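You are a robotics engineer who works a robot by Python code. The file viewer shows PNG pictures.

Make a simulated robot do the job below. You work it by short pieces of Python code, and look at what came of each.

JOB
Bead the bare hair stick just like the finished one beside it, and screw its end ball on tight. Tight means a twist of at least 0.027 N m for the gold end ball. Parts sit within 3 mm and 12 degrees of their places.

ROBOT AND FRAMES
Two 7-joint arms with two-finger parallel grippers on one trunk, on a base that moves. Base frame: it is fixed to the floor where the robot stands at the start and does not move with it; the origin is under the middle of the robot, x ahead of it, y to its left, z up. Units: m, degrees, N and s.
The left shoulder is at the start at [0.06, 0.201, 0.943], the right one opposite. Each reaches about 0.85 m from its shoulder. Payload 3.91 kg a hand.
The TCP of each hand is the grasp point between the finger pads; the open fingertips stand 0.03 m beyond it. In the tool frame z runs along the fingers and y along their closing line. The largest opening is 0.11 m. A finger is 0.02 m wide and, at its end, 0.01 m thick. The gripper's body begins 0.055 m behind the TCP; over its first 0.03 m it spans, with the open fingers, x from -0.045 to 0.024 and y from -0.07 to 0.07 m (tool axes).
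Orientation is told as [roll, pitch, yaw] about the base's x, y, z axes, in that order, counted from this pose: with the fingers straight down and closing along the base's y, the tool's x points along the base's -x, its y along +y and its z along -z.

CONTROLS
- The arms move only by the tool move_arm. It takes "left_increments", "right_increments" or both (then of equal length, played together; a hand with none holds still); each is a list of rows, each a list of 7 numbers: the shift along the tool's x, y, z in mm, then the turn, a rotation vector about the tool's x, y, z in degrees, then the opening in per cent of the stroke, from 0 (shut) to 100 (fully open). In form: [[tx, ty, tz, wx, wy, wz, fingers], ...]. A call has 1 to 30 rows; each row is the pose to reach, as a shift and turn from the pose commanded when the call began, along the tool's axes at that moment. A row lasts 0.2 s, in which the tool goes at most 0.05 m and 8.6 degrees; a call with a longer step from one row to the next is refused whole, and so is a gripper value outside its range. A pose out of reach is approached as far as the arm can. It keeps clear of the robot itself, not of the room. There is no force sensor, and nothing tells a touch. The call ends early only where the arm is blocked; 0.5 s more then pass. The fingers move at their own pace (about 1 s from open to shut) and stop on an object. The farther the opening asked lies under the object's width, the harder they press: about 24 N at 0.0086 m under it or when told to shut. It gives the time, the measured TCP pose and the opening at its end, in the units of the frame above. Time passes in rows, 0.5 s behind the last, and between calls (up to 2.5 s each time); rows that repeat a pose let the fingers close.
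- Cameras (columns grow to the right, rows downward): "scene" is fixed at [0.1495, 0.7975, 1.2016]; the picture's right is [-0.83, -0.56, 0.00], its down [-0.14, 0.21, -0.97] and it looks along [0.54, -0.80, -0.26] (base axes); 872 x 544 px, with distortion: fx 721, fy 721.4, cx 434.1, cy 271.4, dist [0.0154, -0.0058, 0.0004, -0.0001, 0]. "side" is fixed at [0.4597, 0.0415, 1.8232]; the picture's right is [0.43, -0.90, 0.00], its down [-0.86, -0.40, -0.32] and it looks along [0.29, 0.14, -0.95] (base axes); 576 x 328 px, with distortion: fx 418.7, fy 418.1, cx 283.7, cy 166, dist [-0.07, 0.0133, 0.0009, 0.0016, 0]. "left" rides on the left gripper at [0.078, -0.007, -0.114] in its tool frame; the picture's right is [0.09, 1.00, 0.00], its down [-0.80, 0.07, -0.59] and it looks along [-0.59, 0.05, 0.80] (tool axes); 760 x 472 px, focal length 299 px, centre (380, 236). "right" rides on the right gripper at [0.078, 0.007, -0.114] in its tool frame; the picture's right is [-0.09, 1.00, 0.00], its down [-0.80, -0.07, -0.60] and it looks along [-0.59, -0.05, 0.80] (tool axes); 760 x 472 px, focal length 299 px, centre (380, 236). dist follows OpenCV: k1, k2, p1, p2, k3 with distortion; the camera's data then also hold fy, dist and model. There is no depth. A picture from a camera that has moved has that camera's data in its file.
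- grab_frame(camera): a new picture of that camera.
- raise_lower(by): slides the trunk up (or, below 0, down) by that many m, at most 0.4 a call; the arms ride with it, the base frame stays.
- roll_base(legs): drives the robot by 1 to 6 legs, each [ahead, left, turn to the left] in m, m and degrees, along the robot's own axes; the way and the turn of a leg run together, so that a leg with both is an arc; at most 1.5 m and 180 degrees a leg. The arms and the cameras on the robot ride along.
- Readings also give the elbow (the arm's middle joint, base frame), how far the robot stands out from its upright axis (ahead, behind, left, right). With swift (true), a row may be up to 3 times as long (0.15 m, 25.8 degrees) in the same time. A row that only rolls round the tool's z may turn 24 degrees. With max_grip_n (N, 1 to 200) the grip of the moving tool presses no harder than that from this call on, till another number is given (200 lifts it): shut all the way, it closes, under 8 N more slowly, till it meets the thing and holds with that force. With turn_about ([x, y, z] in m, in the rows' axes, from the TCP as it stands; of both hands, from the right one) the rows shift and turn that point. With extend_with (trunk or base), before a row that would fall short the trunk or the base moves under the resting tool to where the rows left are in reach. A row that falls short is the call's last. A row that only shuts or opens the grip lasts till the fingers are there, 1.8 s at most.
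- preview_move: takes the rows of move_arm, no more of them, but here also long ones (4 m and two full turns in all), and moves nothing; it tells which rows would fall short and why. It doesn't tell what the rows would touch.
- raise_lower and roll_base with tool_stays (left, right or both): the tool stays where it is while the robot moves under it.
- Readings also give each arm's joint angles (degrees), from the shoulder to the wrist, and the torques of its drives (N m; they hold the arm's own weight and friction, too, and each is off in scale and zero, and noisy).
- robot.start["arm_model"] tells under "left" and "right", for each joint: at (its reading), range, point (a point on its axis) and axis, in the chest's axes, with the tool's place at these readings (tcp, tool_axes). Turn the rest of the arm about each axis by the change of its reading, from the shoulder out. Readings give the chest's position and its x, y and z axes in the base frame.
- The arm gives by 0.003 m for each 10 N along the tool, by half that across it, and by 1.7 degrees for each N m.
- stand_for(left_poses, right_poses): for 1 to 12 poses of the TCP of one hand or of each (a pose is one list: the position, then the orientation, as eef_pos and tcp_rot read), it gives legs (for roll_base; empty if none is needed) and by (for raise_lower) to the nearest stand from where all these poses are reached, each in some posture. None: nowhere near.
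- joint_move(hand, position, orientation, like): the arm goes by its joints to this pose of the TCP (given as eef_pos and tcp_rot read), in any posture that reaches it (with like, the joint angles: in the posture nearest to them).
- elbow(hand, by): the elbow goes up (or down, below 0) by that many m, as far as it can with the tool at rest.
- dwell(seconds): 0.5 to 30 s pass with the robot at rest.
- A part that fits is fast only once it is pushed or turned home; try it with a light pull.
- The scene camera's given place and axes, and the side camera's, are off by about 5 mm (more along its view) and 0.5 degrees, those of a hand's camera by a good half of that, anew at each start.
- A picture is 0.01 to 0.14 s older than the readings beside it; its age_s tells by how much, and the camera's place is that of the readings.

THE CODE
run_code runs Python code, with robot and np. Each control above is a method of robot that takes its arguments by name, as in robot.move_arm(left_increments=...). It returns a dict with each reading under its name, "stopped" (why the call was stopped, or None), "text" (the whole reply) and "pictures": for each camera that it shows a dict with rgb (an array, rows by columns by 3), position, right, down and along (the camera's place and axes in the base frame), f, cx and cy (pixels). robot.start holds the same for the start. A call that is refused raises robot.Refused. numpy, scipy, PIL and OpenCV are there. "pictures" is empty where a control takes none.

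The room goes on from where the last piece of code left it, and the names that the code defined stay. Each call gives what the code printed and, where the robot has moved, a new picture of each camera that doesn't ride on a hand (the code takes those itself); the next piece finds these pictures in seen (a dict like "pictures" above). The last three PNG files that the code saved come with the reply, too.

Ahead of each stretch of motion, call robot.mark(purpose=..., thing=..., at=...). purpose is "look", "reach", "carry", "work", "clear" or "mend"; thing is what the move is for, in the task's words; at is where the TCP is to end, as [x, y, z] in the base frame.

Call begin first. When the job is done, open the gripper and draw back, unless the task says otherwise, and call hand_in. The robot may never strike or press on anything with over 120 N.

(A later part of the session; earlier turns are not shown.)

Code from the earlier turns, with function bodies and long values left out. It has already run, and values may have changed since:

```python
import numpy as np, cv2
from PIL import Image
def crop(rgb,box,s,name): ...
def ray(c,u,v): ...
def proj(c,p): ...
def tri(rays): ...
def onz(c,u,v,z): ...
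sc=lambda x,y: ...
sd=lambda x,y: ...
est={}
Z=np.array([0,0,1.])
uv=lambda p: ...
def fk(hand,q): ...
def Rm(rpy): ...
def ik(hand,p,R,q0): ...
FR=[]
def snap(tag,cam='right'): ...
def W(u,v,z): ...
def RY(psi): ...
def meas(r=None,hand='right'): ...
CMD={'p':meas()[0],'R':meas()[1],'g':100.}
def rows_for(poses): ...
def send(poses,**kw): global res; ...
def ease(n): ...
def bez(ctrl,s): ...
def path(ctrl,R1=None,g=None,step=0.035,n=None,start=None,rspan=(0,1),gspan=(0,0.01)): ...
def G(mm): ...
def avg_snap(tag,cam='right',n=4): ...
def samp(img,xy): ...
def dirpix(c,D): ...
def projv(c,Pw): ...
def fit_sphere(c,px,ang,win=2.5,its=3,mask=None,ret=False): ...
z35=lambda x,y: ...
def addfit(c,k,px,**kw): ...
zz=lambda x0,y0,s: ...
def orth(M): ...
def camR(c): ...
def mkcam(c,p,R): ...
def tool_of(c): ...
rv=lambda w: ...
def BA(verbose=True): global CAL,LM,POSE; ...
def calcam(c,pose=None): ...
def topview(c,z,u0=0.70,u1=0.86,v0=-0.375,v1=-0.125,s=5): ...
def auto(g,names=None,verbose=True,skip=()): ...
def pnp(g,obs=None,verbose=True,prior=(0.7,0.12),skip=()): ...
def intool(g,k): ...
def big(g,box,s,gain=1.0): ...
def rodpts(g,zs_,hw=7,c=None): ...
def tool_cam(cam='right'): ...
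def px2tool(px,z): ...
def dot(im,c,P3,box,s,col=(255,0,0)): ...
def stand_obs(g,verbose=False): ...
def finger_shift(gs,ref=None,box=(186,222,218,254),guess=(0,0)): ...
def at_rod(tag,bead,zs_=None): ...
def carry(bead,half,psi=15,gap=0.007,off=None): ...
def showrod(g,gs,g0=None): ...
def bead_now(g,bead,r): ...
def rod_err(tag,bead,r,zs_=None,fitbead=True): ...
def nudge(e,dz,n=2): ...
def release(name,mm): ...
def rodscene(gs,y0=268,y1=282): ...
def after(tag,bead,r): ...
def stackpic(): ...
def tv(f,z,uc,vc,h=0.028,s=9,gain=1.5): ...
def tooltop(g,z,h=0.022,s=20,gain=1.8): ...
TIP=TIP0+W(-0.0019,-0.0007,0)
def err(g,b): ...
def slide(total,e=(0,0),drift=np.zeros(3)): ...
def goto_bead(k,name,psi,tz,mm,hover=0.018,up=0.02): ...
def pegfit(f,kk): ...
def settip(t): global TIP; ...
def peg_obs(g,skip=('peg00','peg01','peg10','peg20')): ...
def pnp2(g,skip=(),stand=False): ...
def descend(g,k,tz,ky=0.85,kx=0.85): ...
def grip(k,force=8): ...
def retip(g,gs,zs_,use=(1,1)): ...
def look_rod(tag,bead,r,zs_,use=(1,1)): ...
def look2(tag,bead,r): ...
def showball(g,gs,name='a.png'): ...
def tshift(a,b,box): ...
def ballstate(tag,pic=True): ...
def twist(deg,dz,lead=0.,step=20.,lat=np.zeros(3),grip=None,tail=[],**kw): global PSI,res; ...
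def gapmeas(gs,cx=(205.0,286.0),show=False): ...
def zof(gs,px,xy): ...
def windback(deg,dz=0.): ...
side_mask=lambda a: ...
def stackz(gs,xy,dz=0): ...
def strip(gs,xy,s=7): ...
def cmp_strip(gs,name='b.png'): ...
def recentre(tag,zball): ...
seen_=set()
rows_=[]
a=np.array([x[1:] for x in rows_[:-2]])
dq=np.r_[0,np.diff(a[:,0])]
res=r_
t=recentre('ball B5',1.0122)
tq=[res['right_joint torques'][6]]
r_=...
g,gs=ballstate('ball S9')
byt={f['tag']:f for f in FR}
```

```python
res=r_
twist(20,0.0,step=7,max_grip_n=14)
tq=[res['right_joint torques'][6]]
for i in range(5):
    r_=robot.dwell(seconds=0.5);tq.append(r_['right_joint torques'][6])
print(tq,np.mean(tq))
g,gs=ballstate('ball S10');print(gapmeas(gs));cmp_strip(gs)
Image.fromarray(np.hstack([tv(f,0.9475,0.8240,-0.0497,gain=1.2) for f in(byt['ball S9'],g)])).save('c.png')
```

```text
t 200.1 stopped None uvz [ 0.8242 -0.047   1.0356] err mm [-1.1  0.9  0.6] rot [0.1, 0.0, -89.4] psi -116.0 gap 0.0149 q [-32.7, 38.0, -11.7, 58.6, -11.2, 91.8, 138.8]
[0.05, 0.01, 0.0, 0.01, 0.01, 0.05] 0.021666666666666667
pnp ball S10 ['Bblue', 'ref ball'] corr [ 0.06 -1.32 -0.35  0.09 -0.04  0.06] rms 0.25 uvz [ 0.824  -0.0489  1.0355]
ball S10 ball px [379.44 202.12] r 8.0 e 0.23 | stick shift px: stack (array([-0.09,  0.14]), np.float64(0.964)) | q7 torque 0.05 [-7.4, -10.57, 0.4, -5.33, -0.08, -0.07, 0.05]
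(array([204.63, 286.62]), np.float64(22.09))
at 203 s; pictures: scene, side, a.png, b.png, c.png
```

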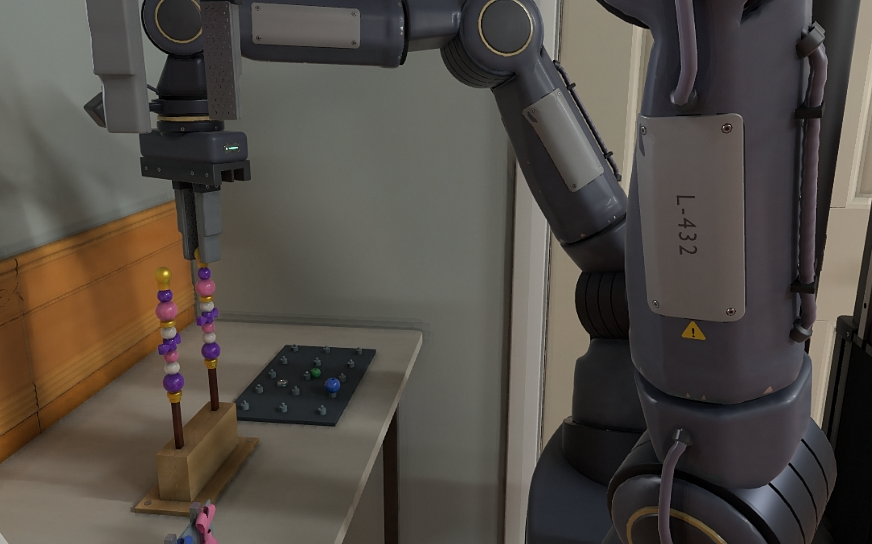

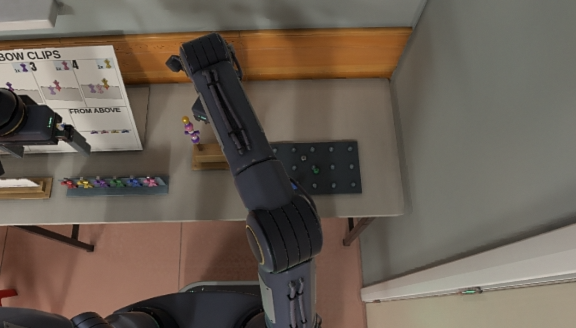

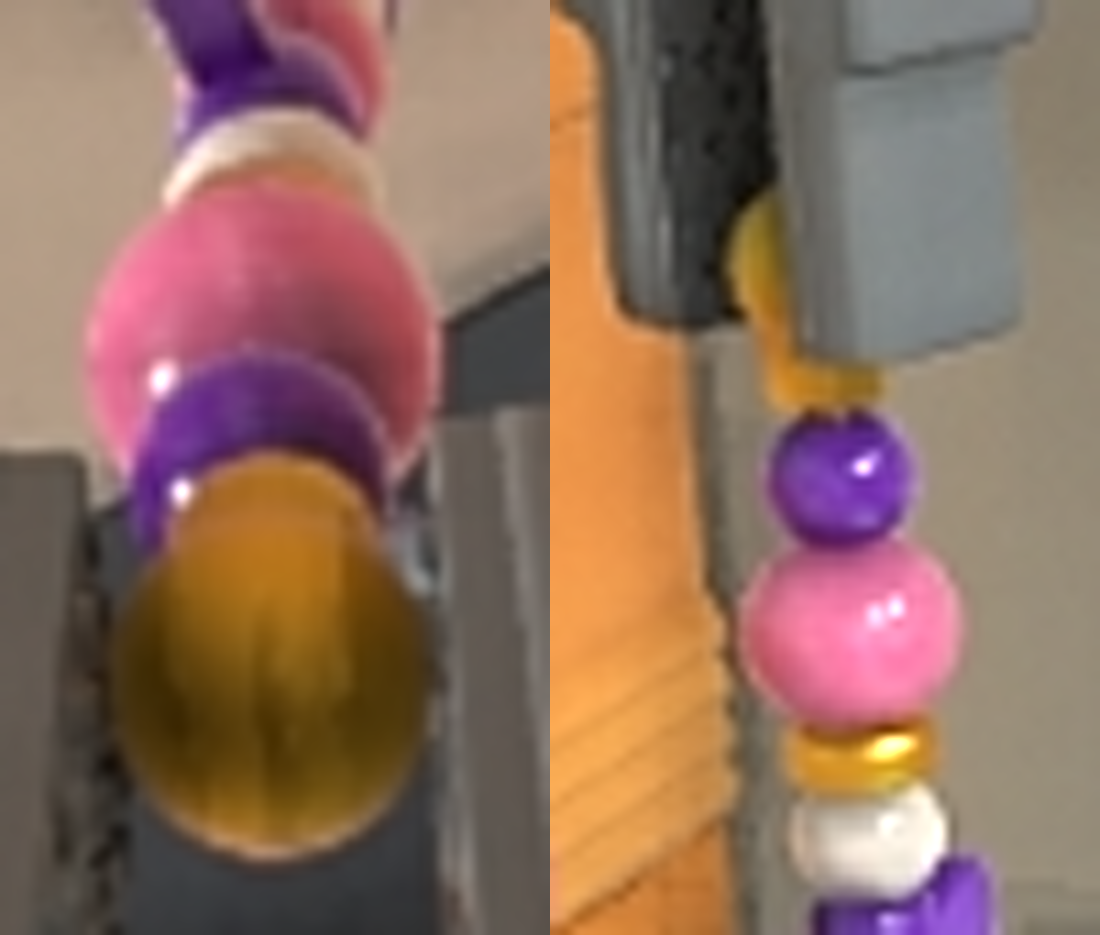

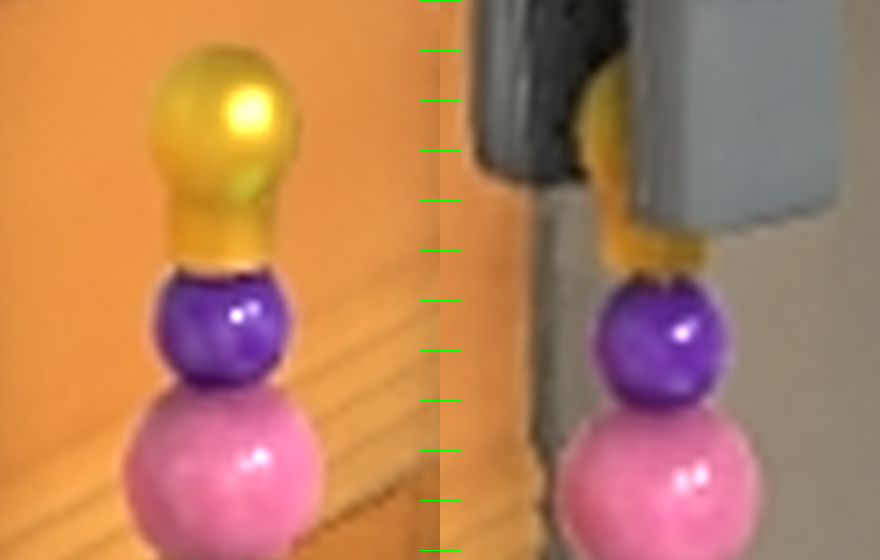

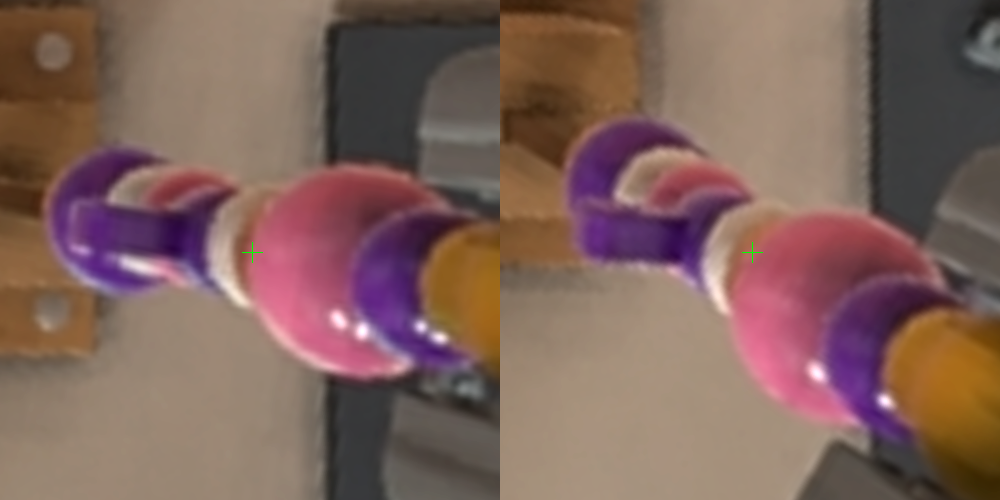

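```python
res=r_
fin=W(0.755,-0.075,1.105)
robot.mark(purpose='clear',thing='gold end ball',at=fin.tolist())
send([(CMD['p'],CMD['R'],G(45))],max_grip_n=200)
print('free torque',res['right_joint torques'][6])
p0=CMD['p']
first=[(p0+Z*0.008,CMD['R'],G(45)),(p0+Z*0.024,CMD['R'],G(45))]
ps=first+path([p0+Z*0.06,fin],RY(0),100.,start=first[-1],n=18,gspan=(0,0.2))
send(ps)
g=avg_snap('final');gs=avg_snap('finals','scene');pnp2(g,stand=True)
Image.fromarray(np.hstack([tv(g,0.9445,0.8239,0.0349,gain=1.2),tv(g,0.9432,0.8240,-0.0497,gain=1.2)])).save('c.png')
c=calcam(gs)
im=np.hstack([strip(gs,est['ref ball'][:2]),strip(gs,TIP[:2])])
for y in range(0,im.shape[0],35):cv2.line(im,(290,y),(326,y),(0,255,0),1)
Image.fromarray(im).save('a.png')
Image.fromarray(big(g,(100,20,620,280),2.6,1.2)).save('b.png')
print(stackz(gs,est['ref ball'][:2]));print(stackz(gs,TIP[:2],-0.0018))
```

```text
t 203.4 stopped None uvz [ 0.8244 -0.0476  1.0357] err mm [-0.9  0.2  0.7] rot [-0.1, 0.1, -89.9] gap 0.0447 q [-32.6, 38.0, -11.8, 58.5, -11.1, 91.9, 139.1]
free torque -0.02
t 207.9 stopped None uvz [ 0.7549 -0.0733  1.1064] err mm [-0.1  1.7  1.4] rot [-0.1, 0.0, 26.1] gap 0.1098 q [-25.2, 25.1, 8.7, 64.7, -20.9, 101.2, 31.0]
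pnp final ['Bblue', 'green', 'peg00', 'peg03', 'peg11', 'peg21'] corr [ 0.6  -0.15  0.22 -0.04 -0.07  0.05] rms 0.51 uvz [ 0.7543 -0.0747  1.1062]
[('Bpurple', np.float64(904.6), np.float64(0.09)), ('white', np.float64(920.0), np.float64(0.12)), ('pink', np.float64(932.3), np.float64(0.1)), ('white2', np.float64(956.4), np.float64(0.1)), ('Bpink', np.float64(977.5), np.float64(0.14)), ('purple', np.float64(992.6), np.float64(0.07))]
[('Bpurple', np.float64(904.1), np.float64(0.09)), ('white', np.float64(919.5), np.float64(0.11)), ('pink', np.float64(931.4), np.float64(0.17)), ('white2', np.float64(955.2), np.float64(0.11)), ('Bpink', np.float64(975.8), np.float64(0.14)), ('purple', np.float64(990.7), np.float64(0.06))]
at 208 s; pictures: scene, side, c.png, a.png, b.png
```

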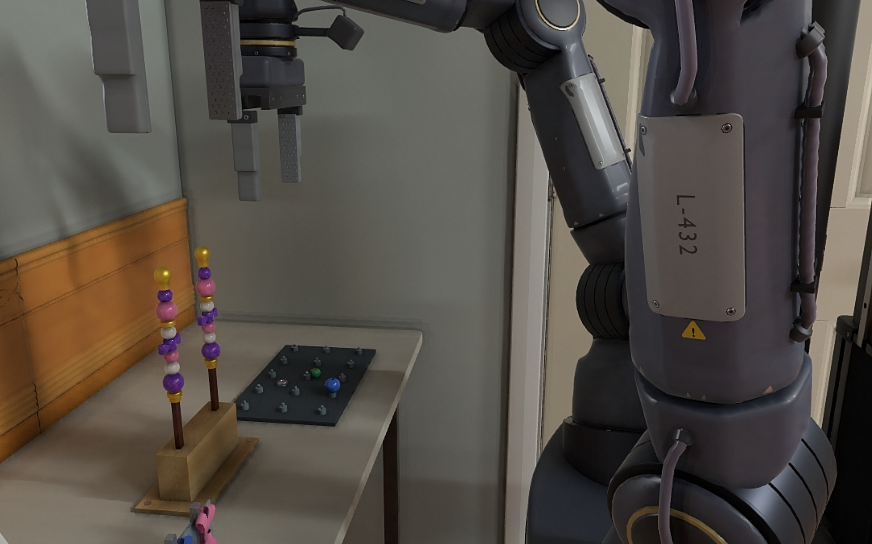

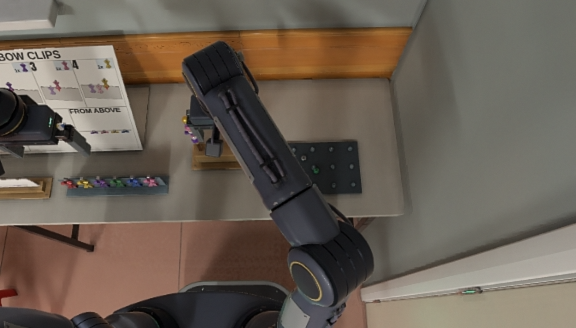

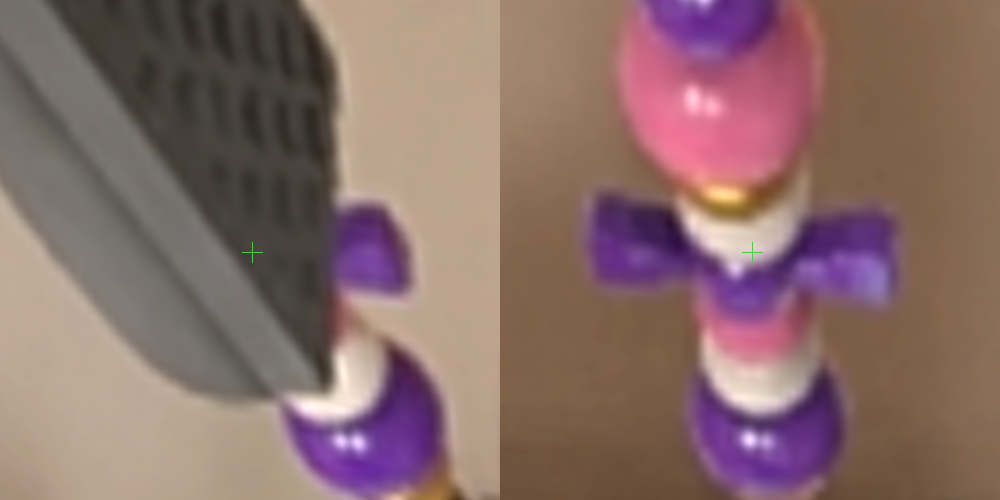

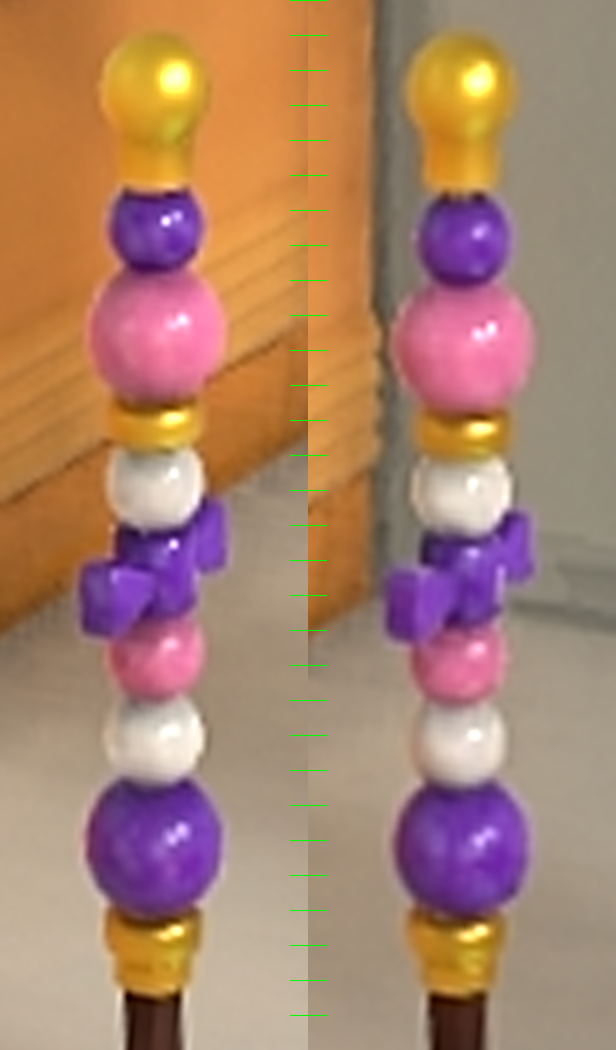

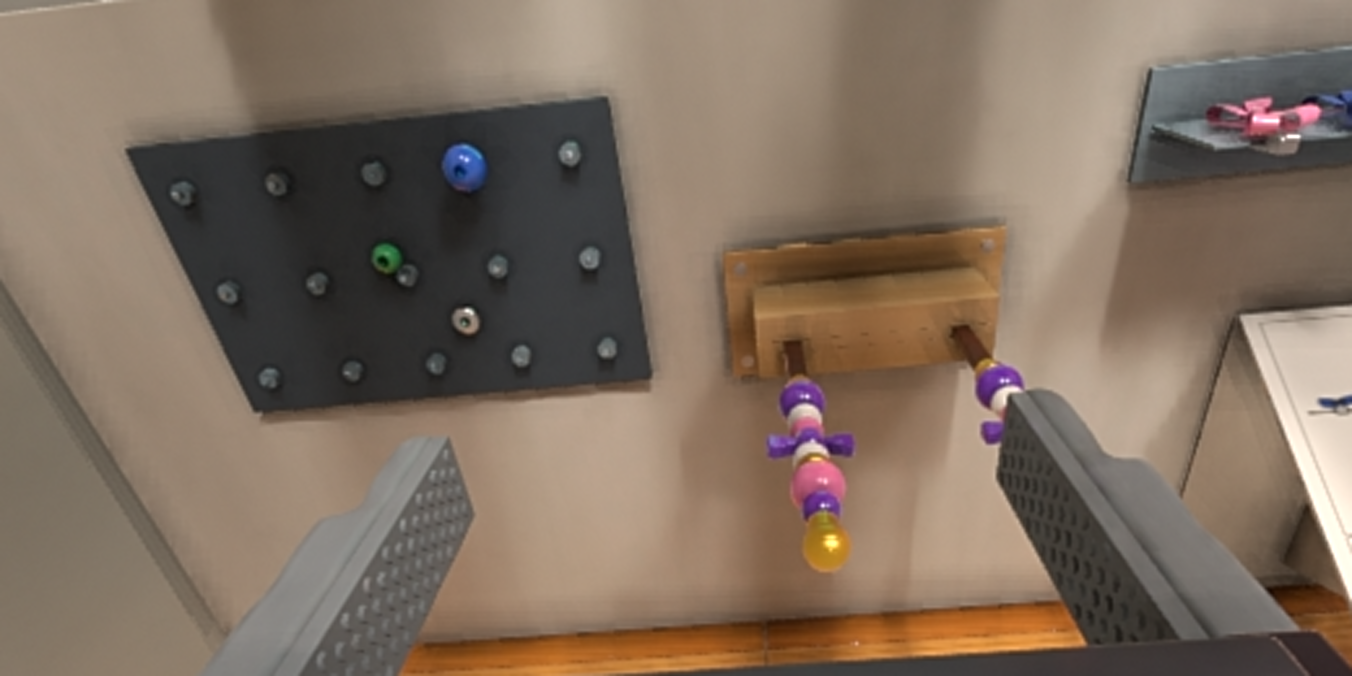

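Request:
hand_in()

```text
Handed in.
```

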